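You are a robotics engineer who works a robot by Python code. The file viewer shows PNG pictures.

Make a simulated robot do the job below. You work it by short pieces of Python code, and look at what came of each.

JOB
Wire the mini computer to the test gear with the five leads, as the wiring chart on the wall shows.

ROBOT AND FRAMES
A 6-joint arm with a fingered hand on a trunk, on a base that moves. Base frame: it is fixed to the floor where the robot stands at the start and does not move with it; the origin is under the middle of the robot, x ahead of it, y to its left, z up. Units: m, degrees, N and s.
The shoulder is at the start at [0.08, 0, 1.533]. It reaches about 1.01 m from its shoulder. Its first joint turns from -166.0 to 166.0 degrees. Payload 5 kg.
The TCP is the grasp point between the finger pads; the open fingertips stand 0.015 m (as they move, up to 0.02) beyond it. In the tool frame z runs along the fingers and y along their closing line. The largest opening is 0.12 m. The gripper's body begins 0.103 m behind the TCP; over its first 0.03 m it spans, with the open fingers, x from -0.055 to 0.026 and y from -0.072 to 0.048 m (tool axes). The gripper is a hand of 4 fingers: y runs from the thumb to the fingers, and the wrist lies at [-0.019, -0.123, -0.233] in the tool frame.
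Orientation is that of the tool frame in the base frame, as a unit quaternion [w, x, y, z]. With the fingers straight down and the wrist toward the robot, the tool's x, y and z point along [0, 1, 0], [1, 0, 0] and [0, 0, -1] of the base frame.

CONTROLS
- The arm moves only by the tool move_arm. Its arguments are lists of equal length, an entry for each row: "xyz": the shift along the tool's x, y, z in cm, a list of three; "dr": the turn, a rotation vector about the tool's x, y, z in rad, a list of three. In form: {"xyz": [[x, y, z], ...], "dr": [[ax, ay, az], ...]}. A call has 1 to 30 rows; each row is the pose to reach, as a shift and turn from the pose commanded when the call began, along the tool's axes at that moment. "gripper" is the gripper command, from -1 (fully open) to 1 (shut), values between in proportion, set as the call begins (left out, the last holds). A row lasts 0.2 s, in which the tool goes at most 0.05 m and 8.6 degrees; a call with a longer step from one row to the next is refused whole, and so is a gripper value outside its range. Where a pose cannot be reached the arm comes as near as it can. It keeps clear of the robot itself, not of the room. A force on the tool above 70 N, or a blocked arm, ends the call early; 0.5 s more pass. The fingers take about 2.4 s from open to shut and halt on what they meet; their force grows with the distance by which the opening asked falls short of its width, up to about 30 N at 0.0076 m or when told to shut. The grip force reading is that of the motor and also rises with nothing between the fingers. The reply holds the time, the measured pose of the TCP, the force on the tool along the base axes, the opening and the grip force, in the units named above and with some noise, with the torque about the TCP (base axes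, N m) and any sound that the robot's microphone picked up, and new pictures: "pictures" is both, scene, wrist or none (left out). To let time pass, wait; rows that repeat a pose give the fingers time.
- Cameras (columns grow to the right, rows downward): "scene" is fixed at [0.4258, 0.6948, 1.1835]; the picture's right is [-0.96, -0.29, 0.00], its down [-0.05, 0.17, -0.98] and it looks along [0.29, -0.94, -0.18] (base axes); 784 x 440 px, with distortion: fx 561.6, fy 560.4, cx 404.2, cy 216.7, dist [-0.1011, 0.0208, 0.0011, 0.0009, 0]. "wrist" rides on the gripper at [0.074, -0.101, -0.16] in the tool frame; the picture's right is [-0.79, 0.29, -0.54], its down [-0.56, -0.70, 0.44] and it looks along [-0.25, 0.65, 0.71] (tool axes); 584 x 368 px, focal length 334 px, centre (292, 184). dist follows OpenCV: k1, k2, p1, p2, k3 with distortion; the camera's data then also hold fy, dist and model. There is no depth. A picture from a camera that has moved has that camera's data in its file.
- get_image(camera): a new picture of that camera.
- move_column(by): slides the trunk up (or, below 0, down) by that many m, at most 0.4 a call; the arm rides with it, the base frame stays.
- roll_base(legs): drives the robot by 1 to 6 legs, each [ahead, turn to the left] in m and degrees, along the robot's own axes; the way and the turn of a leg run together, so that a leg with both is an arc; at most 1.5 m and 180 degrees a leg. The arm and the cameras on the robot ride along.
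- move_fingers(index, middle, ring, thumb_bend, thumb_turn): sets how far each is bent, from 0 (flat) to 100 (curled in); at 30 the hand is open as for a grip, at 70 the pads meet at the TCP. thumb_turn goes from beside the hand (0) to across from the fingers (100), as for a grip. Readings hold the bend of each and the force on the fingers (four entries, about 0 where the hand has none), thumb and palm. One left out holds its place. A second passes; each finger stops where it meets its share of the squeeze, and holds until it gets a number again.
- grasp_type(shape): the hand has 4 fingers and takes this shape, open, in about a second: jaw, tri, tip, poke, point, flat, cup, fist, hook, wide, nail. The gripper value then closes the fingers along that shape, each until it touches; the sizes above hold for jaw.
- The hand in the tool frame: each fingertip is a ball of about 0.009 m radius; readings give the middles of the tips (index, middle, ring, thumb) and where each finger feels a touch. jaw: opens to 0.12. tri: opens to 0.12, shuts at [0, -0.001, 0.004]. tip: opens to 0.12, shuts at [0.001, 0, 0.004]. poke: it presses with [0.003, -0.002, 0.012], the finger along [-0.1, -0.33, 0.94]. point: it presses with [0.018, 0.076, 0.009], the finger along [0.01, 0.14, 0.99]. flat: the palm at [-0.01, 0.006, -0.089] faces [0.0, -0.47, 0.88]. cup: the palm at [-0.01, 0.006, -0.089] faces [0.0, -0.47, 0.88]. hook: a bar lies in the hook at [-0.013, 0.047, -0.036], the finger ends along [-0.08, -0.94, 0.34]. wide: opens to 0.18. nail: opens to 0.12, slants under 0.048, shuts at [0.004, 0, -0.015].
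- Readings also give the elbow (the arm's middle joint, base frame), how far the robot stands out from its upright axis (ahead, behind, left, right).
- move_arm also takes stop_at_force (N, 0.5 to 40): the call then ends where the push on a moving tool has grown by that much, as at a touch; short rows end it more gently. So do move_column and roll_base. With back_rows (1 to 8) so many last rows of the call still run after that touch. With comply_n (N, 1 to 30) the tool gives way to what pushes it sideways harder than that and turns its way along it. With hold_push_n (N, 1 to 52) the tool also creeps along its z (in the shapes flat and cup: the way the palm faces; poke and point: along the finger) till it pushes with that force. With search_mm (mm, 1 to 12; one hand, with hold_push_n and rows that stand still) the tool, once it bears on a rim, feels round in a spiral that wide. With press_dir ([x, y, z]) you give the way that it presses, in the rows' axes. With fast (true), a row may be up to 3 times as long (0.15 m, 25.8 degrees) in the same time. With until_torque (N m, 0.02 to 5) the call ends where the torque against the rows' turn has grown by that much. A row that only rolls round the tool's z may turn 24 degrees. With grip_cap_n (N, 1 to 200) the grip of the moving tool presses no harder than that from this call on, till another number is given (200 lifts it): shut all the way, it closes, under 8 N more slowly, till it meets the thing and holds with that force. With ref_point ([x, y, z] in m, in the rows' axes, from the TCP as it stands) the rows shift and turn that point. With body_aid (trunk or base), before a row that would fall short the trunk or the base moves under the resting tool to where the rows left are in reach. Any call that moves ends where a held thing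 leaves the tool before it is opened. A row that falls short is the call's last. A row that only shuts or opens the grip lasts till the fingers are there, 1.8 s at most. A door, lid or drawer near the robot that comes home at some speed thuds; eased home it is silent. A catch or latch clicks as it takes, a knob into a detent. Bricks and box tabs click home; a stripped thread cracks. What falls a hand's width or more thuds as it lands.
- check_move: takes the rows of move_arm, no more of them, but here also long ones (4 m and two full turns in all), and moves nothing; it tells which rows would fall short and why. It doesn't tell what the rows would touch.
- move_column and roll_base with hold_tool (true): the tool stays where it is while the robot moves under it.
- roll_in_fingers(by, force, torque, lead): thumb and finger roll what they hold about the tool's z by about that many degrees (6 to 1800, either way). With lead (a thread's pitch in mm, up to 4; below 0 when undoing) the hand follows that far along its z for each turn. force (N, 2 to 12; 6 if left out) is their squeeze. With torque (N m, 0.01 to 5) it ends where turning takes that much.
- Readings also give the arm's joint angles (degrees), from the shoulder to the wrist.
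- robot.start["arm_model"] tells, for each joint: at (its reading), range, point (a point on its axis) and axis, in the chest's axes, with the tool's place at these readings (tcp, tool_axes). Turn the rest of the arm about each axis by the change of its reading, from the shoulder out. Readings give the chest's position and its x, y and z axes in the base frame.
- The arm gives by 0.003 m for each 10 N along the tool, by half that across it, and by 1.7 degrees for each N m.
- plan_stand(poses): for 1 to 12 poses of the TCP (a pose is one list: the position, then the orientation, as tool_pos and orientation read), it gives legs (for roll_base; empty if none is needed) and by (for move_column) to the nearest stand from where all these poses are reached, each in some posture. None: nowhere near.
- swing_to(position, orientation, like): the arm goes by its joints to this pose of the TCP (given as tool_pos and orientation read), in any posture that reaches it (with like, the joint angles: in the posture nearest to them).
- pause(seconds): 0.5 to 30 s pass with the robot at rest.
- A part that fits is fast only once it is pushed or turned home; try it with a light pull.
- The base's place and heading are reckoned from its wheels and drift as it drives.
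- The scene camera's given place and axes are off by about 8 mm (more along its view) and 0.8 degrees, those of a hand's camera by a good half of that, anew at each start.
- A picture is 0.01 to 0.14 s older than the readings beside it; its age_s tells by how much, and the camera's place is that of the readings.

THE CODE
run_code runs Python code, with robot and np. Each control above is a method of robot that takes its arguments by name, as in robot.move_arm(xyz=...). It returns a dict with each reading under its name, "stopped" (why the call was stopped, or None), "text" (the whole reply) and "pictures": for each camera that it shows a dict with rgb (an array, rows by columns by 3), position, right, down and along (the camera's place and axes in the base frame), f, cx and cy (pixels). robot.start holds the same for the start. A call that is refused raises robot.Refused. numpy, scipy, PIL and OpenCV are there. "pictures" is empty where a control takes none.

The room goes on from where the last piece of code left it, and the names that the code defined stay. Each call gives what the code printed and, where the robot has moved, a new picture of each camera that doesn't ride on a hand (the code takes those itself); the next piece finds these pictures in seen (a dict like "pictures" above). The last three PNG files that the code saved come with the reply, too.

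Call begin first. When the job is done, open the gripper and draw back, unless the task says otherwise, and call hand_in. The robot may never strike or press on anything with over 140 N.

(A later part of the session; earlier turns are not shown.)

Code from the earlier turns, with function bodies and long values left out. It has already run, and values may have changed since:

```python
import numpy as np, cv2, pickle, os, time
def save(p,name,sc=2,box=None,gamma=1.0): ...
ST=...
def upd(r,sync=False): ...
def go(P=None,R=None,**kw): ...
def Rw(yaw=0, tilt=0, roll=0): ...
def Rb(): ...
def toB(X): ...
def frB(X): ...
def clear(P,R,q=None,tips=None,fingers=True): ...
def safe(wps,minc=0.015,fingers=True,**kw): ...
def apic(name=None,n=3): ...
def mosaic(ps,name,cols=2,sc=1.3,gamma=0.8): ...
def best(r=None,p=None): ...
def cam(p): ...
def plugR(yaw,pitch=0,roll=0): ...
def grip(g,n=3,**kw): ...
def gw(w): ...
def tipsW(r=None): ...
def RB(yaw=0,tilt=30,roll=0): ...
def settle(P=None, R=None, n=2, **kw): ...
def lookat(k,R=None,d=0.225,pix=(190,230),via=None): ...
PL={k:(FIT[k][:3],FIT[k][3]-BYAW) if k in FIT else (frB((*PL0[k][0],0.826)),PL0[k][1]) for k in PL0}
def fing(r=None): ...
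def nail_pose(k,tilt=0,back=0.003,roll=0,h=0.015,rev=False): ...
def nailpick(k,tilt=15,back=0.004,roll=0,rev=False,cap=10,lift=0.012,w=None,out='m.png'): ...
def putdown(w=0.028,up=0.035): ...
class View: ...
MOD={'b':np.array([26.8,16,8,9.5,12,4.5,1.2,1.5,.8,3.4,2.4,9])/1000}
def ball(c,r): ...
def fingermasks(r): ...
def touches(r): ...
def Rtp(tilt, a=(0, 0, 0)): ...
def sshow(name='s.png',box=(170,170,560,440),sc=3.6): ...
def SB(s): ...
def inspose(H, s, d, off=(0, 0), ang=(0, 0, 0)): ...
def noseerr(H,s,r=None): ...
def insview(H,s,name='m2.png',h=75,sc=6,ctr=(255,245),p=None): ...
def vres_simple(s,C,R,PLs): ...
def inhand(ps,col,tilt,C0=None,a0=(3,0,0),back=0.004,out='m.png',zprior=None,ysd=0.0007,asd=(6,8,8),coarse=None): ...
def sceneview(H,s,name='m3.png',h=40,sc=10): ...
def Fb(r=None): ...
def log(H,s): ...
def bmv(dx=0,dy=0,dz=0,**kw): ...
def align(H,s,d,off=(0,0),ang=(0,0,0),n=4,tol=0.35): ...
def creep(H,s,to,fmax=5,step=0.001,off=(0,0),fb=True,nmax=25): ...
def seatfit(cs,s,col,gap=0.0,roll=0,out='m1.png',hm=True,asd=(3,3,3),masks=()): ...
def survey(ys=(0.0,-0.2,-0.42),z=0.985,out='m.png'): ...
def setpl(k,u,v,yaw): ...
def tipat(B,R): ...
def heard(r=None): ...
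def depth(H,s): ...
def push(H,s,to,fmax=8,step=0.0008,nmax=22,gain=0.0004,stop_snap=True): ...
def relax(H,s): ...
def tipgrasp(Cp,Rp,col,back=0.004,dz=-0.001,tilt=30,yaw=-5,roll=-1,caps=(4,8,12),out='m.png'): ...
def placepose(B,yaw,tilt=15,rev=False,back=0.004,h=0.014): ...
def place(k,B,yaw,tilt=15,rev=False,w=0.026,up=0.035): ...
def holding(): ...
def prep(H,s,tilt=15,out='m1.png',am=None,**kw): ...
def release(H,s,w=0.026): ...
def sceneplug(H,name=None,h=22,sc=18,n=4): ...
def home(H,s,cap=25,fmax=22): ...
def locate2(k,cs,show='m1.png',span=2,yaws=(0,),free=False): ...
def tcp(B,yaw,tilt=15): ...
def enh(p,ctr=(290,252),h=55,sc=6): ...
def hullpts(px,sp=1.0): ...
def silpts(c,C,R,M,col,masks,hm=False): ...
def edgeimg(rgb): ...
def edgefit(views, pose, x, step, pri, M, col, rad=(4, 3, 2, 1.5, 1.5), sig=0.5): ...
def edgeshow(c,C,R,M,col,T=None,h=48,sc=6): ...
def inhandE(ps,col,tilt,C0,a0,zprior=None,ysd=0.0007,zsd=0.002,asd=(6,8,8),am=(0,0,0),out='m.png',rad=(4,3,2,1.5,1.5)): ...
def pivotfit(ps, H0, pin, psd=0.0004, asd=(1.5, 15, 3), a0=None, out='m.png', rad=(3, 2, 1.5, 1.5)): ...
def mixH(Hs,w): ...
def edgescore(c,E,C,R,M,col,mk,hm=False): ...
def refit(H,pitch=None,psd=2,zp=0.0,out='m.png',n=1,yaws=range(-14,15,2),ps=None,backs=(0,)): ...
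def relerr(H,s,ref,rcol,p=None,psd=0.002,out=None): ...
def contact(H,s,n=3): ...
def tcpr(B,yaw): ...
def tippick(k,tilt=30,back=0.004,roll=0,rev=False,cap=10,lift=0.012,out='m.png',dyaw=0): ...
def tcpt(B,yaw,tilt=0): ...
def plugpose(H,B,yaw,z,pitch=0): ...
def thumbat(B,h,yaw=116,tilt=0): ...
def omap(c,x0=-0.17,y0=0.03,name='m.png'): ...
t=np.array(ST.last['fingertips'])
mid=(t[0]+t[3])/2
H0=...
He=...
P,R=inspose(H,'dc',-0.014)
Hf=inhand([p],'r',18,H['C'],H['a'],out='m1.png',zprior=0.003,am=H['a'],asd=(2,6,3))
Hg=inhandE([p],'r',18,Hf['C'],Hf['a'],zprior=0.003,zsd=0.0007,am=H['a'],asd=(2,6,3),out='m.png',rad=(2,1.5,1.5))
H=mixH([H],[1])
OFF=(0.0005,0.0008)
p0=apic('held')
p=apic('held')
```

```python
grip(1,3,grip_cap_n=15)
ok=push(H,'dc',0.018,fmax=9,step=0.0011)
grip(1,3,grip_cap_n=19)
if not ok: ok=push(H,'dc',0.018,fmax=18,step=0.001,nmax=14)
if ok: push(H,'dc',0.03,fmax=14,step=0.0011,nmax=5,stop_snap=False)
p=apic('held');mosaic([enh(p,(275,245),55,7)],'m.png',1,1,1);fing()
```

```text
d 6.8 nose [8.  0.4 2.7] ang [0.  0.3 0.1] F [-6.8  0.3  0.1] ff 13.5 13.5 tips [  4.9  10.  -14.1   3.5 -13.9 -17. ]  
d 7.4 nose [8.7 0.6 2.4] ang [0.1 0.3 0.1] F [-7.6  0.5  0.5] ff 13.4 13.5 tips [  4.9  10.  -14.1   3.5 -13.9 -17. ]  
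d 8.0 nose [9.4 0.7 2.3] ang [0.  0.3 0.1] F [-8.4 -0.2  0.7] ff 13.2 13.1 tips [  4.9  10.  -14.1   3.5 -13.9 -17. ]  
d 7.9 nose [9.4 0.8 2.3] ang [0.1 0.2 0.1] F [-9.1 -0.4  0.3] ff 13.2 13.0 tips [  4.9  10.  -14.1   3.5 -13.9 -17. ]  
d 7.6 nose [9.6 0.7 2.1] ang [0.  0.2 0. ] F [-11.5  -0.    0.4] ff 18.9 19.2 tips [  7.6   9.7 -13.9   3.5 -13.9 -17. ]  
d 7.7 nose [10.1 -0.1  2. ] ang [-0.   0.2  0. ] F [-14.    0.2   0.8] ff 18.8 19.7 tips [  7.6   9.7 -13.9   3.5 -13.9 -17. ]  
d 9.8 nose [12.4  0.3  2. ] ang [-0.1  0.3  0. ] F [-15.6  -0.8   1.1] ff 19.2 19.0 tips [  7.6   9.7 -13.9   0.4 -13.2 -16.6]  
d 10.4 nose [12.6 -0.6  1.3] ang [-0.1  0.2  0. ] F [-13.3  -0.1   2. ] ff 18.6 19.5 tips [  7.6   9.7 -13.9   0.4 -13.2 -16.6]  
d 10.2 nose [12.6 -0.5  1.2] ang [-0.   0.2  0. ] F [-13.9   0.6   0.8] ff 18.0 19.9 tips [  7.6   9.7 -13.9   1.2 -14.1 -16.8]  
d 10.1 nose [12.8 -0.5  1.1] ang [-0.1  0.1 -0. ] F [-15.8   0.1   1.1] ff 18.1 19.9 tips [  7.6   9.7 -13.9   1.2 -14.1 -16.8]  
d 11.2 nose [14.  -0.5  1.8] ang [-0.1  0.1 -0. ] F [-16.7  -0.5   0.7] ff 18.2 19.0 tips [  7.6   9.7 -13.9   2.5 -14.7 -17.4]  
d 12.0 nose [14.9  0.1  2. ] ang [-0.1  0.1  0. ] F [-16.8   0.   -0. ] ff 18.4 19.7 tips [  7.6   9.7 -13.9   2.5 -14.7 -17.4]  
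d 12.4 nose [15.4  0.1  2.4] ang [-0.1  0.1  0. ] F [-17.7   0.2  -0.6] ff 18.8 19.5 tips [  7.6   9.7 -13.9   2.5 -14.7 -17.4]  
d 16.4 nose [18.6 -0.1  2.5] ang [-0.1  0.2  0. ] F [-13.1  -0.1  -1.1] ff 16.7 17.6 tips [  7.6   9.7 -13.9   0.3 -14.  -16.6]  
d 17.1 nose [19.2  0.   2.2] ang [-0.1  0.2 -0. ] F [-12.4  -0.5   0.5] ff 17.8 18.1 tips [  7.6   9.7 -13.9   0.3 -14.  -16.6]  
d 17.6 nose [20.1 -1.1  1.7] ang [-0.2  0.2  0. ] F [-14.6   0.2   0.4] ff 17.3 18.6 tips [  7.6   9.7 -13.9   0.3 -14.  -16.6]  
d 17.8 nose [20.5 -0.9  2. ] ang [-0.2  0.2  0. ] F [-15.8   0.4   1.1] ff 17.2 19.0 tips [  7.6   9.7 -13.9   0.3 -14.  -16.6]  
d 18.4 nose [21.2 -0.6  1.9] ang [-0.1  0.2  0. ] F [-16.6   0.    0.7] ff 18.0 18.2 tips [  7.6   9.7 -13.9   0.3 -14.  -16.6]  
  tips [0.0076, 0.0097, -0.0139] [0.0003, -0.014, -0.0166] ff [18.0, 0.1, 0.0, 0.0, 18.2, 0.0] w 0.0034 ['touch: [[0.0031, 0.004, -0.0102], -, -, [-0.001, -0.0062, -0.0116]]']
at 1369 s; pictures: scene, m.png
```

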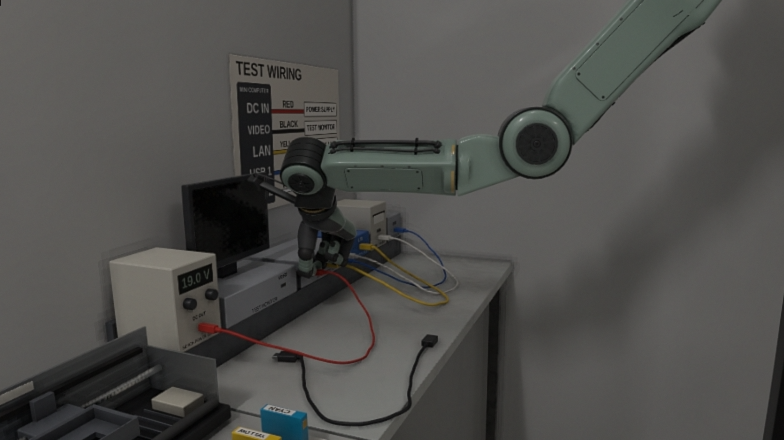

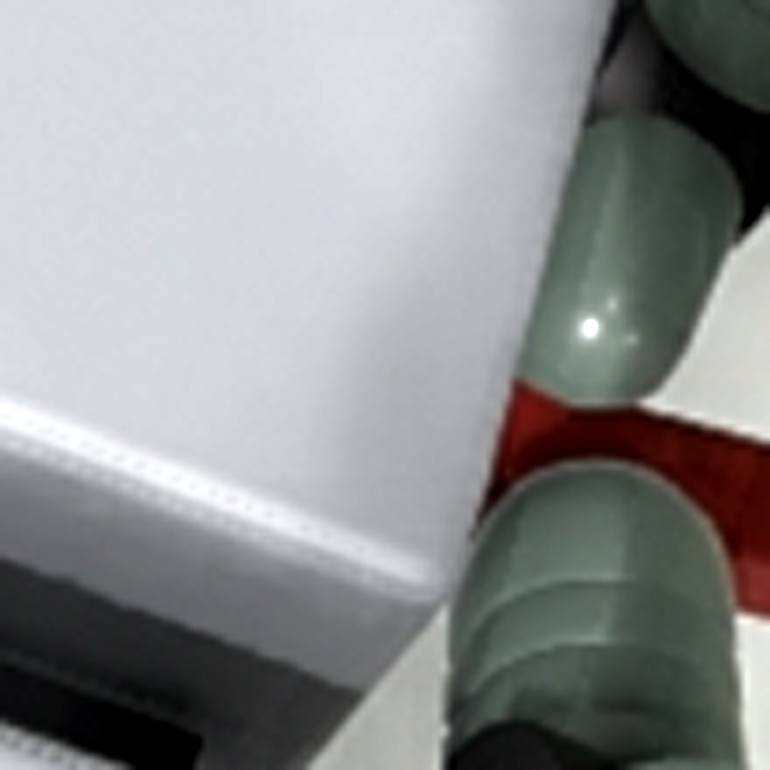

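```python
relax(H,'dc');grip(1,3,grip_cap_n=5);log(H,'dc')
grip(gw(0.021),6);log(H,'dc')
bmv(-0.008,0,0.012,step=0.004,stop_at_force=5);bmv(-0.025,0,0.04,step=0.012)
safe([(frB((-0.08,-0.245,0.945)),RB(10,42))],quiet=True,minc=0.01,hold=2)
c1=cam(apic());save(c1['rgb'],'m2.png',2)
Cp,Rp=seatfit([c1],'dc','r',gap=0.003,out='m1.png',psd=0.001,asd=(6,6,10));_=seatfit([c1],'lan','y',psd=0.001,out=None)
```

```text
nose [17.8  0.9  2.5] ang [0.1 0.1 0.1] F [-1.8 -1.  -2.3] ff 17.0 15.9 tips [  7.6   9.7 -13.9   2.8 -14.4 -16.8]  
nose [18.8  1.4  3.3] ang [0.1 0.2 0.1] F [-0.6 -0.5 -1.1] ff 4.3 4.5 tips [  5.2  11.8 -13.4   2.9 -14.6 -16.4]  
nose [18.7  1.4  3.2] ang [0.1 0.2 0.1] F [-0.  -0.1 -0.1] ff 0.0 0.0 tips [  3.4  20.4 -14.1   2.5 -21.6 -16. ]  
sim: clear (0.0541, 'dip', 'pc') margin 19.5 err 0.0 q [-12.   4.   0. 102. -42. -71. 109.]
seat dc front [-2.7  0.1  0.5] ypr [-1.2 -1.   5.3]
seat lan front [-0.3  1.1  0.8] ypr [-0.   0.1  2.3]
at 1381 s; pictures: scene, m2.png, m1.png
```

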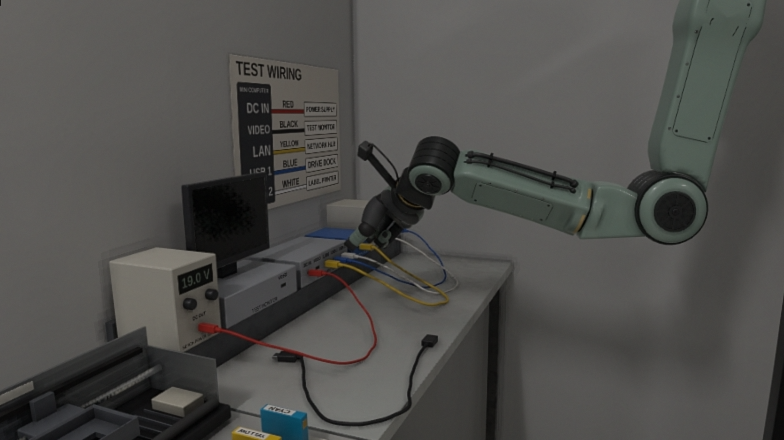

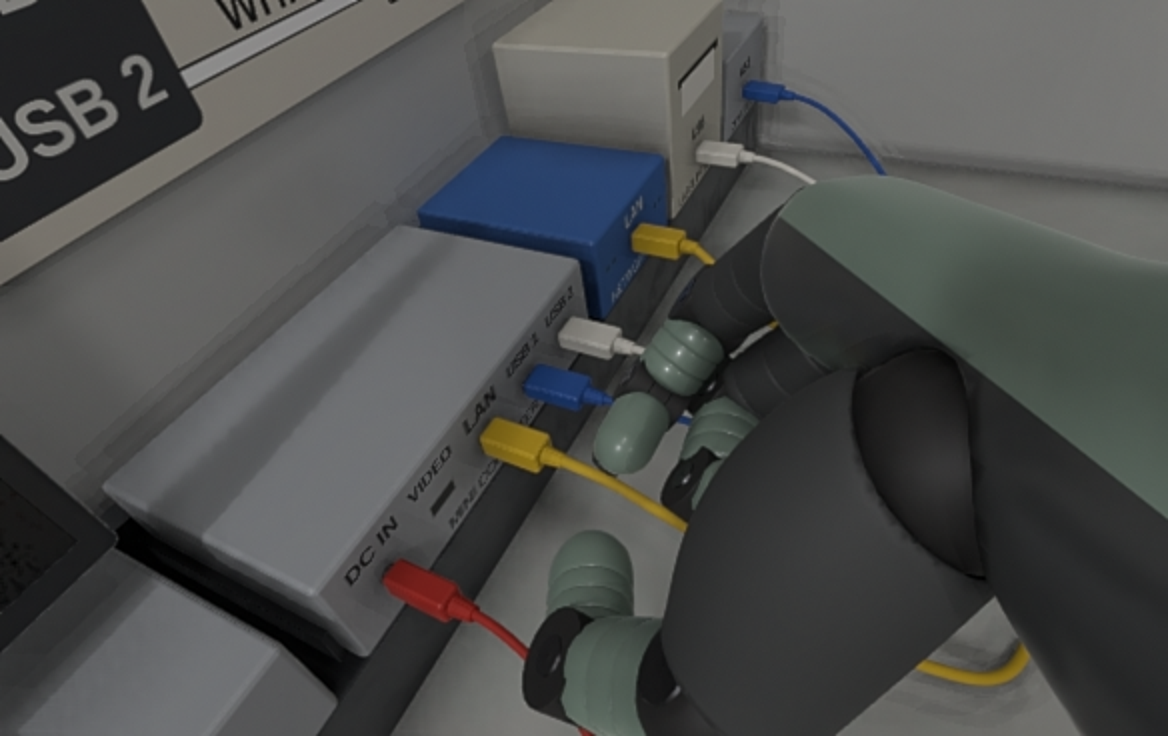

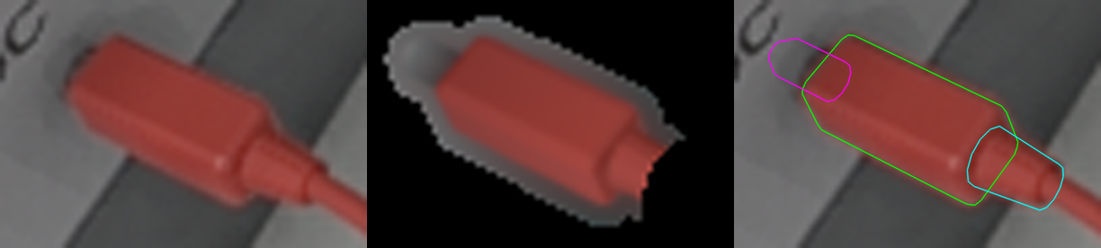

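```python
safe([(frB((-0.12,-0.22,0.97)),RB(10,35))],quiet=True,minc=0.01)
upd(robot.grasp_type(shape='tip'));grip(gw(0.020),8,grip_cap_n=200);fing()
Rp2=Rb()@plugR(-0.5,0,0)
H=tipgrasp(Cp+Rb()@[0.0012,0.0003,0.0003],Rp2,'r',back=0.006,dz=-0.0003,tilt=28,yaw=-2,roll=0)
print(H['a'],H['C'],H['nose']);log(H,'dc')
```

```text
sim: clear (0.101, 'dip', 'pc') margin 29.5 err 0.0 q [-17.   4.   0. 109. -42. -85. 103.]
  tips [0.0011, 0.0188, 0.005] [-0.0003, -0.02, 0.0042] ff [0.1, 0.0, 0.0, 0.1, 0.0, 0.0] w 0.0167 [] 
sim: clear (0.0116, 'thumb', 'pc') margin 25.9 err 0.0 q [-15.  24.   0.  75. -44. -87. 116.]
settle [1.416  0.6002 0.59  ]
tips in plug [[-4.6, -19.3, -0.5], [-4.9, 19.5, -0.4]] [0.1, 0.0, 0.1, 0.0, 0.1, 0.0]
  tips [0.0025, 0.0122, 0.0058] [-0.0002, -0.0129, 0.0045] ff [4.4, 0.0, 0.1, 0.0, 5.0, 0.1] w 0.0051 ['touch: [[0.0024, 0.0058, 0.0052], -, -, [0.0004, -0.0044, 0.0038]]'] 
tips in plug [[-2.8, -12.7, -0.5], [-4.9, 12.5, -0.6]] [ 0.   0.4 -0.1]
  tips [0.0022, 0.0119, 0.0047] [0.0002, -0.0121, 0.0044] ff [8.3, 0.0, 0.1, 0.0, 8.6, 0.0] w 0.0061 ['touch: [[0.0025, 0.0057, 0.0042], -, -, [0.0002, -0.0044, 0.005]]'] 
tips in plug [[-3.7, -12.5, -0.3], [-4.8, 11.6, -1.0]] [0.2 0.4 0.3]
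  tips [0.0037, 0.0113, 0.0054] [0.0002, -0.0121, 0.0044] ff [12.3, 0.0, 0.1, 0.0, 11.9, 0.0] w 0.0048 ['touch: [[0.0019, 0.0061, 0.0049], -, -, [0.0006, -0.0054, 0.0042]]'] 
tips in plug [[-1.8, -12.8, 0.4], [-4.6, 10.7, -0.4]] [0.4 0.1 0. ]
[ 2.0085  0.0069 -0.0285] [ 0.0047 -0.0016  0.0064] [ 0.0256 -0.0024  0.0175]
nose [8.3 0.5 1. ] ang [-0.5 -0.  -0. ] F [0.4 0.1 0. ] ff 12.3 11.9 tips [  3.7  11.3   5.4   0.2 -12.1   4.4]
at 1396 s; pictures: scene, m.png
```

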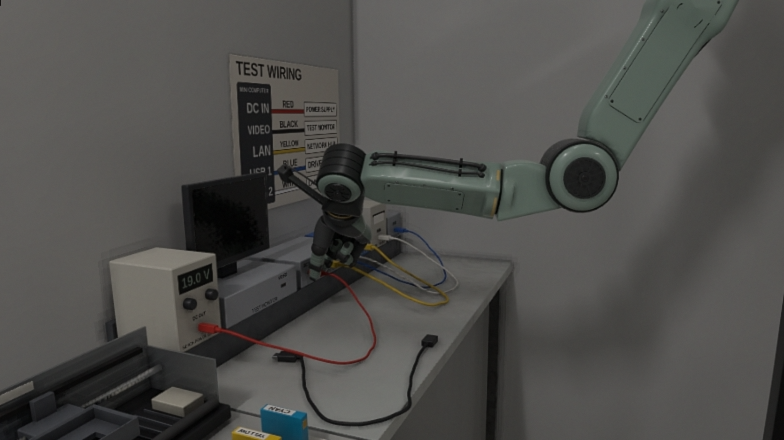

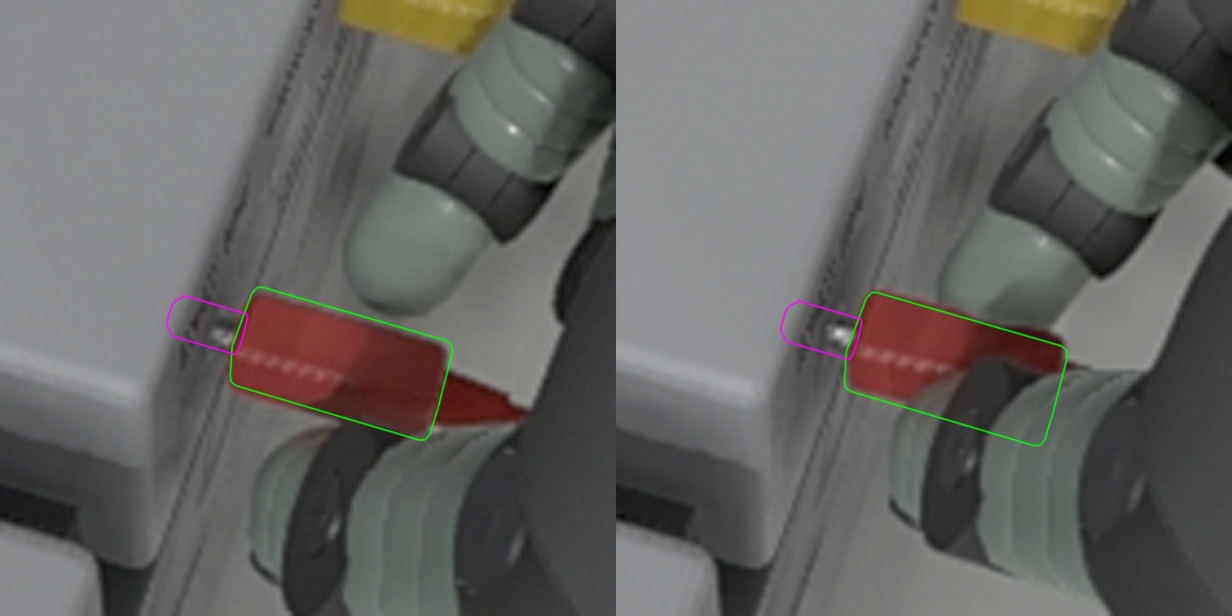

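```python
grip(gw(0.019),5)
bmv(0,0,0.012,step=0.005)
Cp2=Cp+Rb()@[0.0012,0.0,0.0003]
R=Rp2@Rw(-7,28,0);m=np.array([0.0008,-0.0005,0.004]);P=Cp2+Rp2@[-0.0065,0,-0.0003]-R@m
go(P+[0,0,0.012],R,quiet=True,hold=1);print(settle(P,R,step=0.005,n=2))
ims=[enh(apic(n=1),(265,255),50,5)]
for cap in(4,9,13):
    grip(1,7 if cap==4 else 4,grip_cap_n=cap);print(cap,((tipsW()[[0,3]]-Cp2)@Rp2*1000).round(1).tolist(),Fb().round(1),np.array(ST.last['wrist_torque'])@Rb())
    if cap!=9: ims.append(enh(apic(n=1),(265,255),50,5))
mosaic(ims,'m.png',3,1,1)
P,R=best();Rr=R.T@Rp2;C=R.T@(Cp2-P);H=dict(C=C,a=np.array([7.,0,0]),R=Rr,nose=C+Rr@[MOD['r'][0]/2+MOD['r'][3],0,0],tilt=28,col='r');log(H,'dc')
```

```text
[-1.165   0.0473 -0.6685]
4 [[-6.2, -13.8, -2.3], [-5.5, 12.7, -0.5]] [-0.2  0.3  0.1] [-0.0131  0.0391  0.01  ]
9 [[-6.4, -12.7, -0.9], [-5.7, 11.5, -0.5]] [-0.2 -0.1 -0.2] [ 0.0008 -0.01   -0.01  ]
13 [[-6.4, -12.7, -0.9], [-5.7, 11.5, -0.5]] [-0.3 -0.4 -0.2] [-0.0323  0.0275  0.01  ]
nose [8.3 0.2 1. ] ang [-0.5 -0.   0. ] F [-0.3 -0.4 -0.2] ff 14.0 13.3 tips [  1.9  12.4   5.5   0.1 -11.7   4.2]
at 1406 s; pictures: scene, m.png
```

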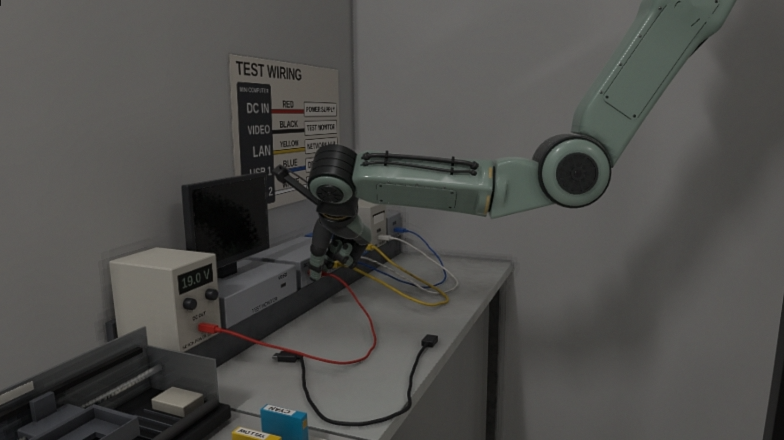

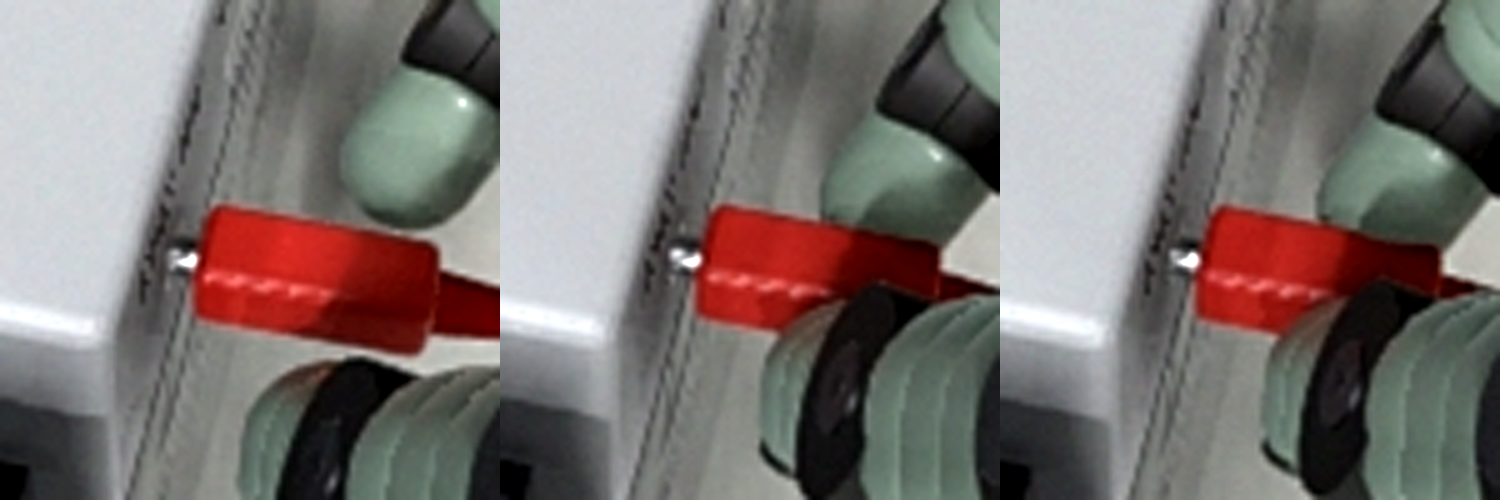

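```python
p=apic('held');c=cam(p)
_=seatfit([c],'dc','r',gap=0.003,out='m1.png',psd=0.0007,asd=(6,3,8),hm=False,x0=[-.0012,.0003,.0008,2,0,0],masks=[c['P']+m@c['R'].T for m in fingermasks(ST.last)])
```

```text
seat dc front [-1.7 -0.1 -0.1] ypr [1.5 1.8 3.8]
at 1406 s; pictures: m1.png
```

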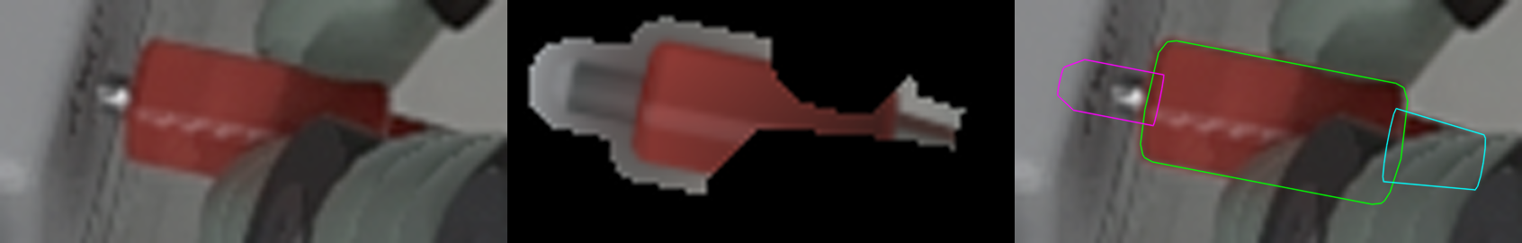

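```python
bmv(0.001,0.0005,0.0004,hold=2);log(H,'dc')
grip(1,2,grip_cap_n=15)
ok=push(H,'dc',0.0135,fmax=17,step=0.001,nmax=14)
if ok: push(H,'dc',0.03,fmax=14,step=0.0011,nmax=5,stop_snap=False)
p=apic('held');mosaic([enh(p,(265,255),50,7)],'m.png',1,1,1);fing()
```

```text
nose [8.3 0.2 0.1] ang [-0.5 -0.2 -0.1] F [-1.9 -0.8  0. ] ff 13.8 13.1 tips [  1.9  12.4   5.5   0.1 -11.7   4.2]  
d 6.8 nose [ 7.8 -0.1 -0.3] ang [-0.7 -0.3 -0.1] F [-5.7 -1.6  0.1] ff 15.6 14.4 tips [  4.6  13.8   5.7   0.1 -11.1   3.8]  
d 8.0 nose [ 9.   0.3 -0.5] ang [-0.6 -0.3 -0.1] F [-6.2 -0.3 -0.1] ff 15.0 15.2 tips [  1.9  12.7   5.3   0.1 -11.1   3.8]  
d 8.4 nose [ 9.5 -0.1 -0.3] ang [-0.5 -0.3  0. ] F [-6.3  1.3  0.1] ff 14.6 15.8 tips [  2.4  12.4   5.2   0.1 -11.1   3.8]  
d 8.3 nose [9.5 0.9 0. ] ang [-0.4 -0.4 -0. ] F [-7.1  0.3  0.3] ff 15.0 15.7 tips [  2.3  12.2   5.3   0.1 -11.1   3.8]  
d 8.9 nose [10.5 -0.1 -0.5] ang [-0.5 -0.4 -0. ] F [-9.   0.4 -0.1] ff 14.9 15.7 tips [  2.3  12.2   5.3   0.1 -11.1   3.8]  
d 10.0 nose [11.5  0.3  0.6] ang [-0.6 -0.4 -0. ] F [-8.8  0.6 -0.5] ff 14.8 15.5 tips [  2.3  12.2   5.3   0.1 -11.1   3.8] ['heard: snap'] 
d 11.0 nose [12.5  0.8 -0.5] ang [-0.6 -0.4 -0. ] F [-9.2  0.2  0.1] ff 15.1 15.2 tips [  2.3  12.2   5.3   0.1 -11.1   3.8]  
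d 11.2 nose [13.1  1.  -0.7] ang [-0.5 -0.4 -0. ] F [-11.1   0.8  -0.2] ff 14.8 15.3 tips [  2.3  12.2   5.3   0.1 -11.1   3.8]  
d 10.7 nose [12.8  1.4 -1.4] ang [-0.7 -0.5 -0.2] F [-12.4  -0.7   0.2] ff 15.9 15.3 tips [  1.8  12.4   6.1   0.1 -11.1   3.8]  
d 11.3 nose [13.6  1.1 -0.7] ang [-0.7 -0.5 -0.1] F [-13.   -0.2   0.3] ff 15.6 15.5 tips [  1.8  12.4   6.1   0.1 -11.1   3.8]  
d 12.2 nose [14.9  1.4 -0.7] ang [-0.6 -0.7 -0.1] F [-16.    1.    0.2] ff 15.3 16.0 tips [  1.8  12.4   6.1  -0.1 -11.2   4.4]  
  tips [0.0018, 0.0124, 0.0061] [-0.0001, -0.0112, 0.0044] ff [15.3, 0.1, 0.0, 0.0, 16.0, 0.0] w 0.0019 ['touch: [[0.0009, 0.0075, 0.0049], -, -, [-0.0005, -0.0037, 0.0037]]']
at 1417 s; pictures: scene, m.png
```

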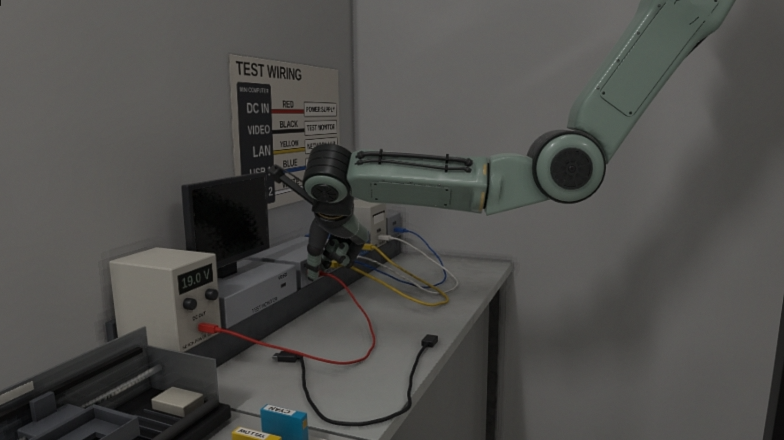

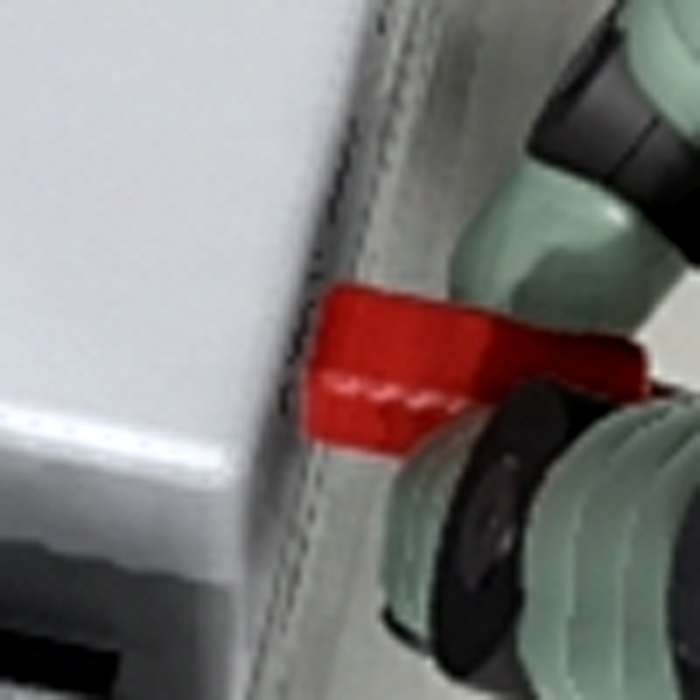

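```python
relax(H,'dc');grip(1,3,grip_cap_n=6);grip(gw(0.019),6);log(H,'dc')
bmv(-0.002,0,0.012,step=0.003,stop_at_force=5);bmv(-0.025,0,0.04,step=0.012)
safe([(frB((-0.08,-0.245,0.935)),RB(10,42))],quiet=True,minc=0.01,hold=2)
c1=cam(apic());save(c1['rgb'],'m2.png',2)
_=seatfit([c1],'dc','r',out='m1.png',psd=0.001,asd=(6,6,10));_=seatfit([c1],'lan','y',psd=0.001,out=None)
safe([(frB((-0.17,-0.24,0.99)),RB(20,25))],quiet=True,minc=0.01)
upd(robot.grasp_type(shape='nail'));grip(gw(0.031),8,grip_cap_n=200)
survey((-0.28,-0.12,0.04))
```

```text
nose [11.1  1.   0.1] ang [-0.4 -0.2 -0.1] F [-1.7  0.   0.2] ff 15.2 14.6 tips [  1.8  12.3   4.8   1.6 -11.7   3.6]  
nose [11.1  1.1  1.6] ang [-0.5 -0.  -0. ] F [-0.3 -0.1 -0.3] ff 0.0 0.0 tips [  1.1  18.4   5.4   0.5 -20.4   3.3]  
sim: clear (0.0505, 'thumb', 'pc') margin 25.7 err 0.0 q [-12.   4.   0. 100. -42. -70. 110.]
seat dc front [0.5 0.7 0.6] ypr [-1.1 -0.   4.7]
seat lan front [0.5 1.1 0.3] ypr [-0.2  0.3  1.8]
sim: clear (0.0962, 'idx', 'pc') margin 22.7 err 0.0 q [-12.   1.   0. 121. -34. -92.  82.]
sim: clear (0.1708, 'idx', 'table') margin 15.1 err 0.0 q [ 22.  -7.   0. 132.   7. -87.  11.]
sim: clear (0.1708, 'idx', 'table') margin 12.7 err 0.0 q [-11.  -8.   0. 134. -13. -89.  37.]
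sim: clear (0.1708, 'idx', 'table') margin 14.9 err 0.0 q [-37.   1.   0. 123. -28. -96.  58.]
at 1440 s; pictures: scene, m2.png, m1.png, m.png
```

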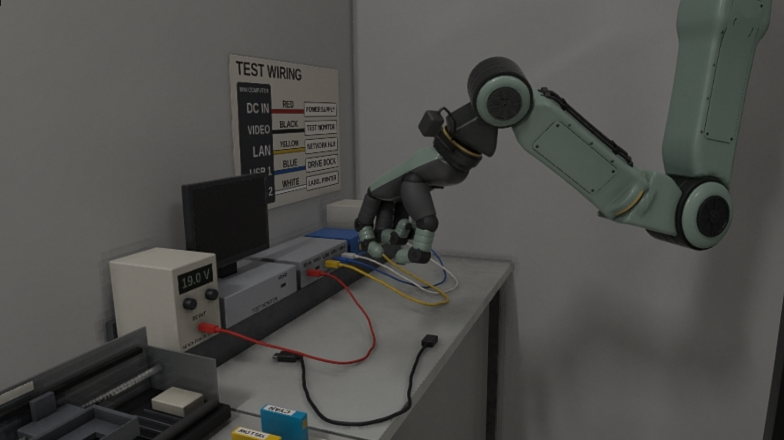

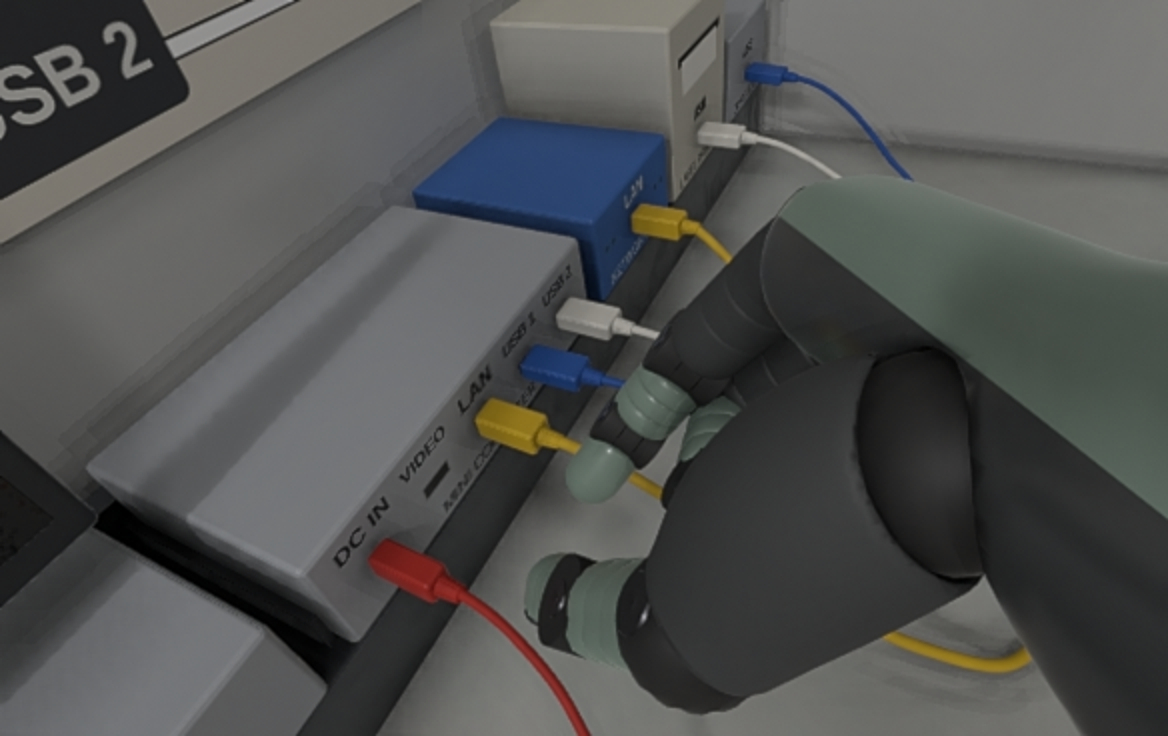

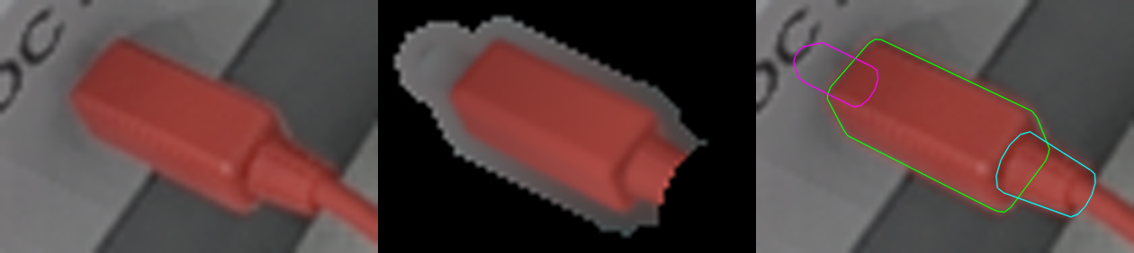

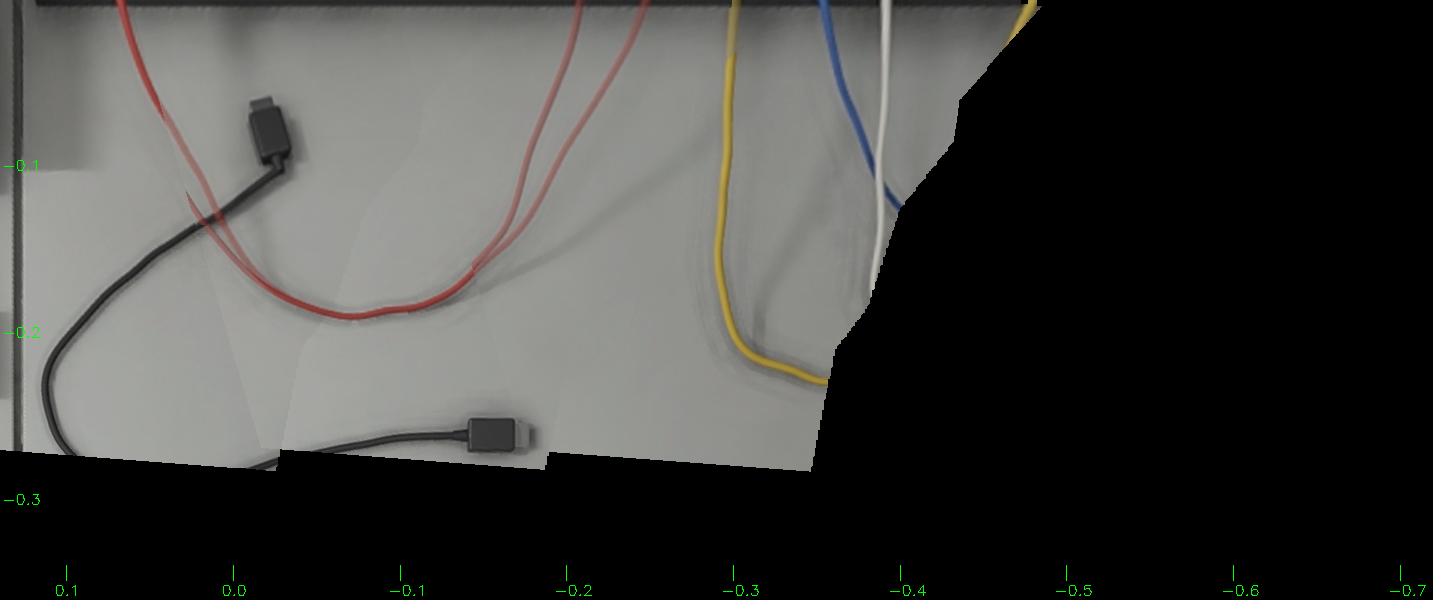

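```python
import inspect
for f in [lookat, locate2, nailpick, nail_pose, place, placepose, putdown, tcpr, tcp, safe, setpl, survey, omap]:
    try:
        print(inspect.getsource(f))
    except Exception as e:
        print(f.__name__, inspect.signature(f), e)
print(toB(ST.P), PL)
```

```text
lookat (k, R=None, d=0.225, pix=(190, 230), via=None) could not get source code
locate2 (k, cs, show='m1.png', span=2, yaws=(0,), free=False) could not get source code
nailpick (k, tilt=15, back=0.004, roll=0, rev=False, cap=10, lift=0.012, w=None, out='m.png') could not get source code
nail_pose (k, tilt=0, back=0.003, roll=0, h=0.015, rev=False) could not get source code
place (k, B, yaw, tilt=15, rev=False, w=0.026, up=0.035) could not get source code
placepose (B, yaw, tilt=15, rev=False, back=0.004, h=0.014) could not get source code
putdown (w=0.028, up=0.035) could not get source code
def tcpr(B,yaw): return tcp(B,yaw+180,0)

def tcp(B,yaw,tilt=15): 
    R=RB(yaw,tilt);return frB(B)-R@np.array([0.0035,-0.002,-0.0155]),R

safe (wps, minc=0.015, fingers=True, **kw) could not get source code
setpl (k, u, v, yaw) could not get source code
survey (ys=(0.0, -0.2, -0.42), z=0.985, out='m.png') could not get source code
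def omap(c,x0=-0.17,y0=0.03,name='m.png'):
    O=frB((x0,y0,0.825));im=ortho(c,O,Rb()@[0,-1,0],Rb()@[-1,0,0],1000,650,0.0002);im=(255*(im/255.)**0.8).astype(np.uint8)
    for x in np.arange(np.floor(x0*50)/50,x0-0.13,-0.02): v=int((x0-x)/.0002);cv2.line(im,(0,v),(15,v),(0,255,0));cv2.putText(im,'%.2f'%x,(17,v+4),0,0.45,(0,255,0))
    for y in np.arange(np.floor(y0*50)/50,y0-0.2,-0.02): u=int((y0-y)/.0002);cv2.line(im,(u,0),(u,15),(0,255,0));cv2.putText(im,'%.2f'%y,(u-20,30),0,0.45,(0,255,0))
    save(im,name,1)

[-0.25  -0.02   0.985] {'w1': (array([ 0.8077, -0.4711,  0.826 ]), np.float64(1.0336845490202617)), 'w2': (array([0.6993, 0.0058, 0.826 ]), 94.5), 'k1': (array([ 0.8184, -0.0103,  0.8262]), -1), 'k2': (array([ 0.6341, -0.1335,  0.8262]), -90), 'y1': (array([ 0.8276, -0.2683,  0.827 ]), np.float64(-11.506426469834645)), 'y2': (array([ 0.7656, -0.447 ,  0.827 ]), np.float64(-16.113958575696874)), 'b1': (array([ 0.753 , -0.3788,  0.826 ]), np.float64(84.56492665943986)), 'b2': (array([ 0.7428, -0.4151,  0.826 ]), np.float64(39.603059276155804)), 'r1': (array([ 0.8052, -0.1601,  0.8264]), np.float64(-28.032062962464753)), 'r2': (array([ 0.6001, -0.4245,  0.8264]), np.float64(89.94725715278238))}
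at 1440 s; pictures: none, as the robot has not moved
```

```python
import glob,re,os
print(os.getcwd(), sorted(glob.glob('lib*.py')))
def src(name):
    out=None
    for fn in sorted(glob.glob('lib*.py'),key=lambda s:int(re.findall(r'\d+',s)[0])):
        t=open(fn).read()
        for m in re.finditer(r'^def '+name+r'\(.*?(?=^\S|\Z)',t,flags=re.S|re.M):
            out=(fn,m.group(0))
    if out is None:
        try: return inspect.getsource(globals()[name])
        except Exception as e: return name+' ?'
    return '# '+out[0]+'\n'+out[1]
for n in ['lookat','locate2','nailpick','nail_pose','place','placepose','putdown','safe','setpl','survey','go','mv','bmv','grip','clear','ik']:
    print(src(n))
```

```text
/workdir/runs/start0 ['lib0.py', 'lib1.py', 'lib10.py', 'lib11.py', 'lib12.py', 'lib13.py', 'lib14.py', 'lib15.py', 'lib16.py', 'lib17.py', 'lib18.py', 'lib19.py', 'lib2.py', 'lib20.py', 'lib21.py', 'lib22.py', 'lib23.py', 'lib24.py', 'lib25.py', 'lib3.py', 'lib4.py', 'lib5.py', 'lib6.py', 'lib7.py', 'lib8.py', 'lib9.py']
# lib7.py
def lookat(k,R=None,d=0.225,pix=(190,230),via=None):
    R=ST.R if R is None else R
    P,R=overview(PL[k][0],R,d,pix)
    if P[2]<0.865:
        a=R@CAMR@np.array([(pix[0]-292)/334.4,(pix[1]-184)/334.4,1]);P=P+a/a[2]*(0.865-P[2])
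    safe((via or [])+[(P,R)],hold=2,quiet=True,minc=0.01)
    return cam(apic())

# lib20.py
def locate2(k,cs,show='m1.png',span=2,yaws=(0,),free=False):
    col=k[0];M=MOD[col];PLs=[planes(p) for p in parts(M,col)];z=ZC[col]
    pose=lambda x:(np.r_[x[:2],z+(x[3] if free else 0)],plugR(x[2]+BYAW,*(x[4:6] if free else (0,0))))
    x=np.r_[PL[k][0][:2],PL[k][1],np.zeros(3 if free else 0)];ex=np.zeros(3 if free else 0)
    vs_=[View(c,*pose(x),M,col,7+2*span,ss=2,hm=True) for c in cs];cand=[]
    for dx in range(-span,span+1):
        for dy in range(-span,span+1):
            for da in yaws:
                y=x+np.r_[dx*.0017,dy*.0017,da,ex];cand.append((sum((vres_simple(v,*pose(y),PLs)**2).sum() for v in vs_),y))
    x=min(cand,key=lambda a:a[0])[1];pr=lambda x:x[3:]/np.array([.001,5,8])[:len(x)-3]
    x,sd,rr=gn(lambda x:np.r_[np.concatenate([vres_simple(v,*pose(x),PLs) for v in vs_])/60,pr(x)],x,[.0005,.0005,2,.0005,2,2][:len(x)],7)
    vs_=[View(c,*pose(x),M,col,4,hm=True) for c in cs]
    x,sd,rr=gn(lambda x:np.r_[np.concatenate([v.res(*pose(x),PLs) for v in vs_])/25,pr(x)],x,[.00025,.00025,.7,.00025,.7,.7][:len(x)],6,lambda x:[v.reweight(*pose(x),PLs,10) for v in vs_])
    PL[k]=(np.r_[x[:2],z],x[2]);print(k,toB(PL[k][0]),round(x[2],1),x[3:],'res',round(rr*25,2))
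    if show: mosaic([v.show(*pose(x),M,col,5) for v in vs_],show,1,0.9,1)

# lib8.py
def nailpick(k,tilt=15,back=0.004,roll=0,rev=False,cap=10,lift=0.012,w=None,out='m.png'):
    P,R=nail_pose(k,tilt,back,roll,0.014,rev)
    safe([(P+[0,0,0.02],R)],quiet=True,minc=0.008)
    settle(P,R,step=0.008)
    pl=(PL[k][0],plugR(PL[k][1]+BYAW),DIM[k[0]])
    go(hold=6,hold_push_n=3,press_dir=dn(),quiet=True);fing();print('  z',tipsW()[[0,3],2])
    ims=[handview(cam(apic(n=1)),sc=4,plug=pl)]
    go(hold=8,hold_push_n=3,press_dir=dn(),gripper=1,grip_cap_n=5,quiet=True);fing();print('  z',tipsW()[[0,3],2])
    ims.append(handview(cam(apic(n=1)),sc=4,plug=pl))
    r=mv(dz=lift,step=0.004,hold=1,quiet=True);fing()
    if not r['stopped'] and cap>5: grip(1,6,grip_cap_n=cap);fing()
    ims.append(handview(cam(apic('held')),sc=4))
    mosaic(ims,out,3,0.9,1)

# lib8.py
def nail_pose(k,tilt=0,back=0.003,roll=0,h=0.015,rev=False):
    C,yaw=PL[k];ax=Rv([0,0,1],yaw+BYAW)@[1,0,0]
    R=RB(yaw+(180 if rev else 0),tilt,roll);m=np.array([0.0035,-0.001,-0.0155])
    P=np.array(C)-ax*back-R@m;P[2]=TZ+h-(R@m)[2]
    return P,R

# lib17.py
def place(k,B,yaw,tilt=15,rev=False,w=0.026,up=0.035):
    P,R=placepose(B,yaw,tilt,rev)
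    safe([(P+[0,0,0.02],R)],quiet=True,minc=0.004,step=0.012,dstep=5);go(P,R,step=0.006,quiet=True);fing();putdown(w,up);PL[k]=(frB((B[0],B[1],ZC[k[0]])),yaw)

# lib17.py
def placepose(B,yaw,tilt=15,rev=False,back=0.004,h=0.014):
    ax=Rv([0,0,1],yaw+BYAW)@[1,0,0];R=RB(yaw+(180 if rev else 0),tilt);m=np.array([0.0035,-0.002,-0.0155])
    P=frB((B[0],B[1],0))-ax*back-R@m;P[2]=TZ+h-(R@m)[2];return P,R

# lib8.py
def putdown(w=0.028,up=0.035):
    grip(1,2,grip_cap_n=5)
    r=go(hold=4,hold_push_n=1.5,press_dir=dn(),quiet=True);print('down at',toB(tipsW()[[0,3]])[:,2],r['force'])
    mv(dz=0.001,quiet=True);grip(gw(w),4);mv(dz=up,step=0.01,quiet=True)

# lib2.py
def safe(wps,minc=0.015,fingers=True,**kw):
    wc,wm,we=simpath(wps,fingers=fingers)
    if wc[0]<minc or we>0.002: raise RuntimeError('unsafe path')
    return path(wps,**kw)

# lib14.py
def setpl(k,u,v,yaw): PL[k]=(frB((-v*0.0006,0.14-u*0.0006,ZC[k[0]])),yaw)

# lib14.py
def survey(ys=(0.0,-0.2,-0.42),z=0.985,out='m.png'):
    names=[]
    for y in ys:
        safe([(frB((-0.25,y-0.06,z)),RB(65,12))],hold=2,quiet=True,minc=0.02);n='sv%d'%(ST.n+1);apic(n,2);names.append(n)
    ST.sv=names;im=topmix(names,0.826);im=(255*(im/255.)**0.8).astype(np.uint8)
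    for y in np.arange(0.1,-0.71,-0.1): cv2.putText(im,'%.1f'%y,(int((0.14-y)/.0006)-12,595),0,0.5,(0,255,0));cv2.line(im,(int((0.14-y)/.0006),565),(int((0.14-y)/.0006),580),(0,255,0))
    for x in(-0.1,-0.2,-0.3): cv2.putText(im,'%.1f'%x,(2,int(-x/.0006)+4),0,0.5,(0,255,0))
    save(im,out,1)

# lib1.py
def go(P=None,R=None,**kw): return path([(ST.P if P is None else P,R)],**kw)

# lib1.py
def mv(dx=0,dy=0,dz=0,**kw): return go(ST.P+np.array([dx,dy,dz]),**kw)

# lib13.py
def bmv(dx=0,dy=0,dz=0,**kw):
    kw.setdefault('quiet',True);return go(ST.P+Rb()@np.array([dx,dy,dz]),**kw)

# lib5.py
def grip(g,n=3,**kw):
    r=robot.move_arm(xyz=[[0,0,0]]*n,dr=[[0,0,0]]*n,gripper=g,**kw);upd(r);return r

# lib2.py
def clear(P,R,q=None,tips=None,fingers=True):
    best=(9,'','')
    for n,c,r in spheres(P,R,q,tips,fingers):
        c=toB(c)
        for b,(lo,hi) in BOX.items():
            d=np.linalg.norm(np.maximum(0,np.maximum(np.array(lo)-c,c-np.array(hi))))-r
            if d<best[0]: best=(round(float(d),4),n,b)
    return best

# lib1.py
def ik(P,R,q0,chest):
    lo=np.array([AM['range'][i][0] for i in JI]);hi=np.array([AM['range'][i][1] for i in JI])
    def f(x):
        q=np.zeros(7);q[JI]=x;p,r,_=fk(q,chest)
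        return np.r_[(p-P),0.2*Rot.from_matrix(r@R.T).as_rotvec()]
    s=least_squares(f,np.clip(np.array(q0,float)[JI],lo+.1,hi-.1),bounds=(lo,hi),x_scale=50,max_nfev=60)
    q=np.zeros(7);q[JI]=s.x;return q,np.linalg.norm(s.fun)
at 1440 s; pictures: none, as the robot has not moved
```

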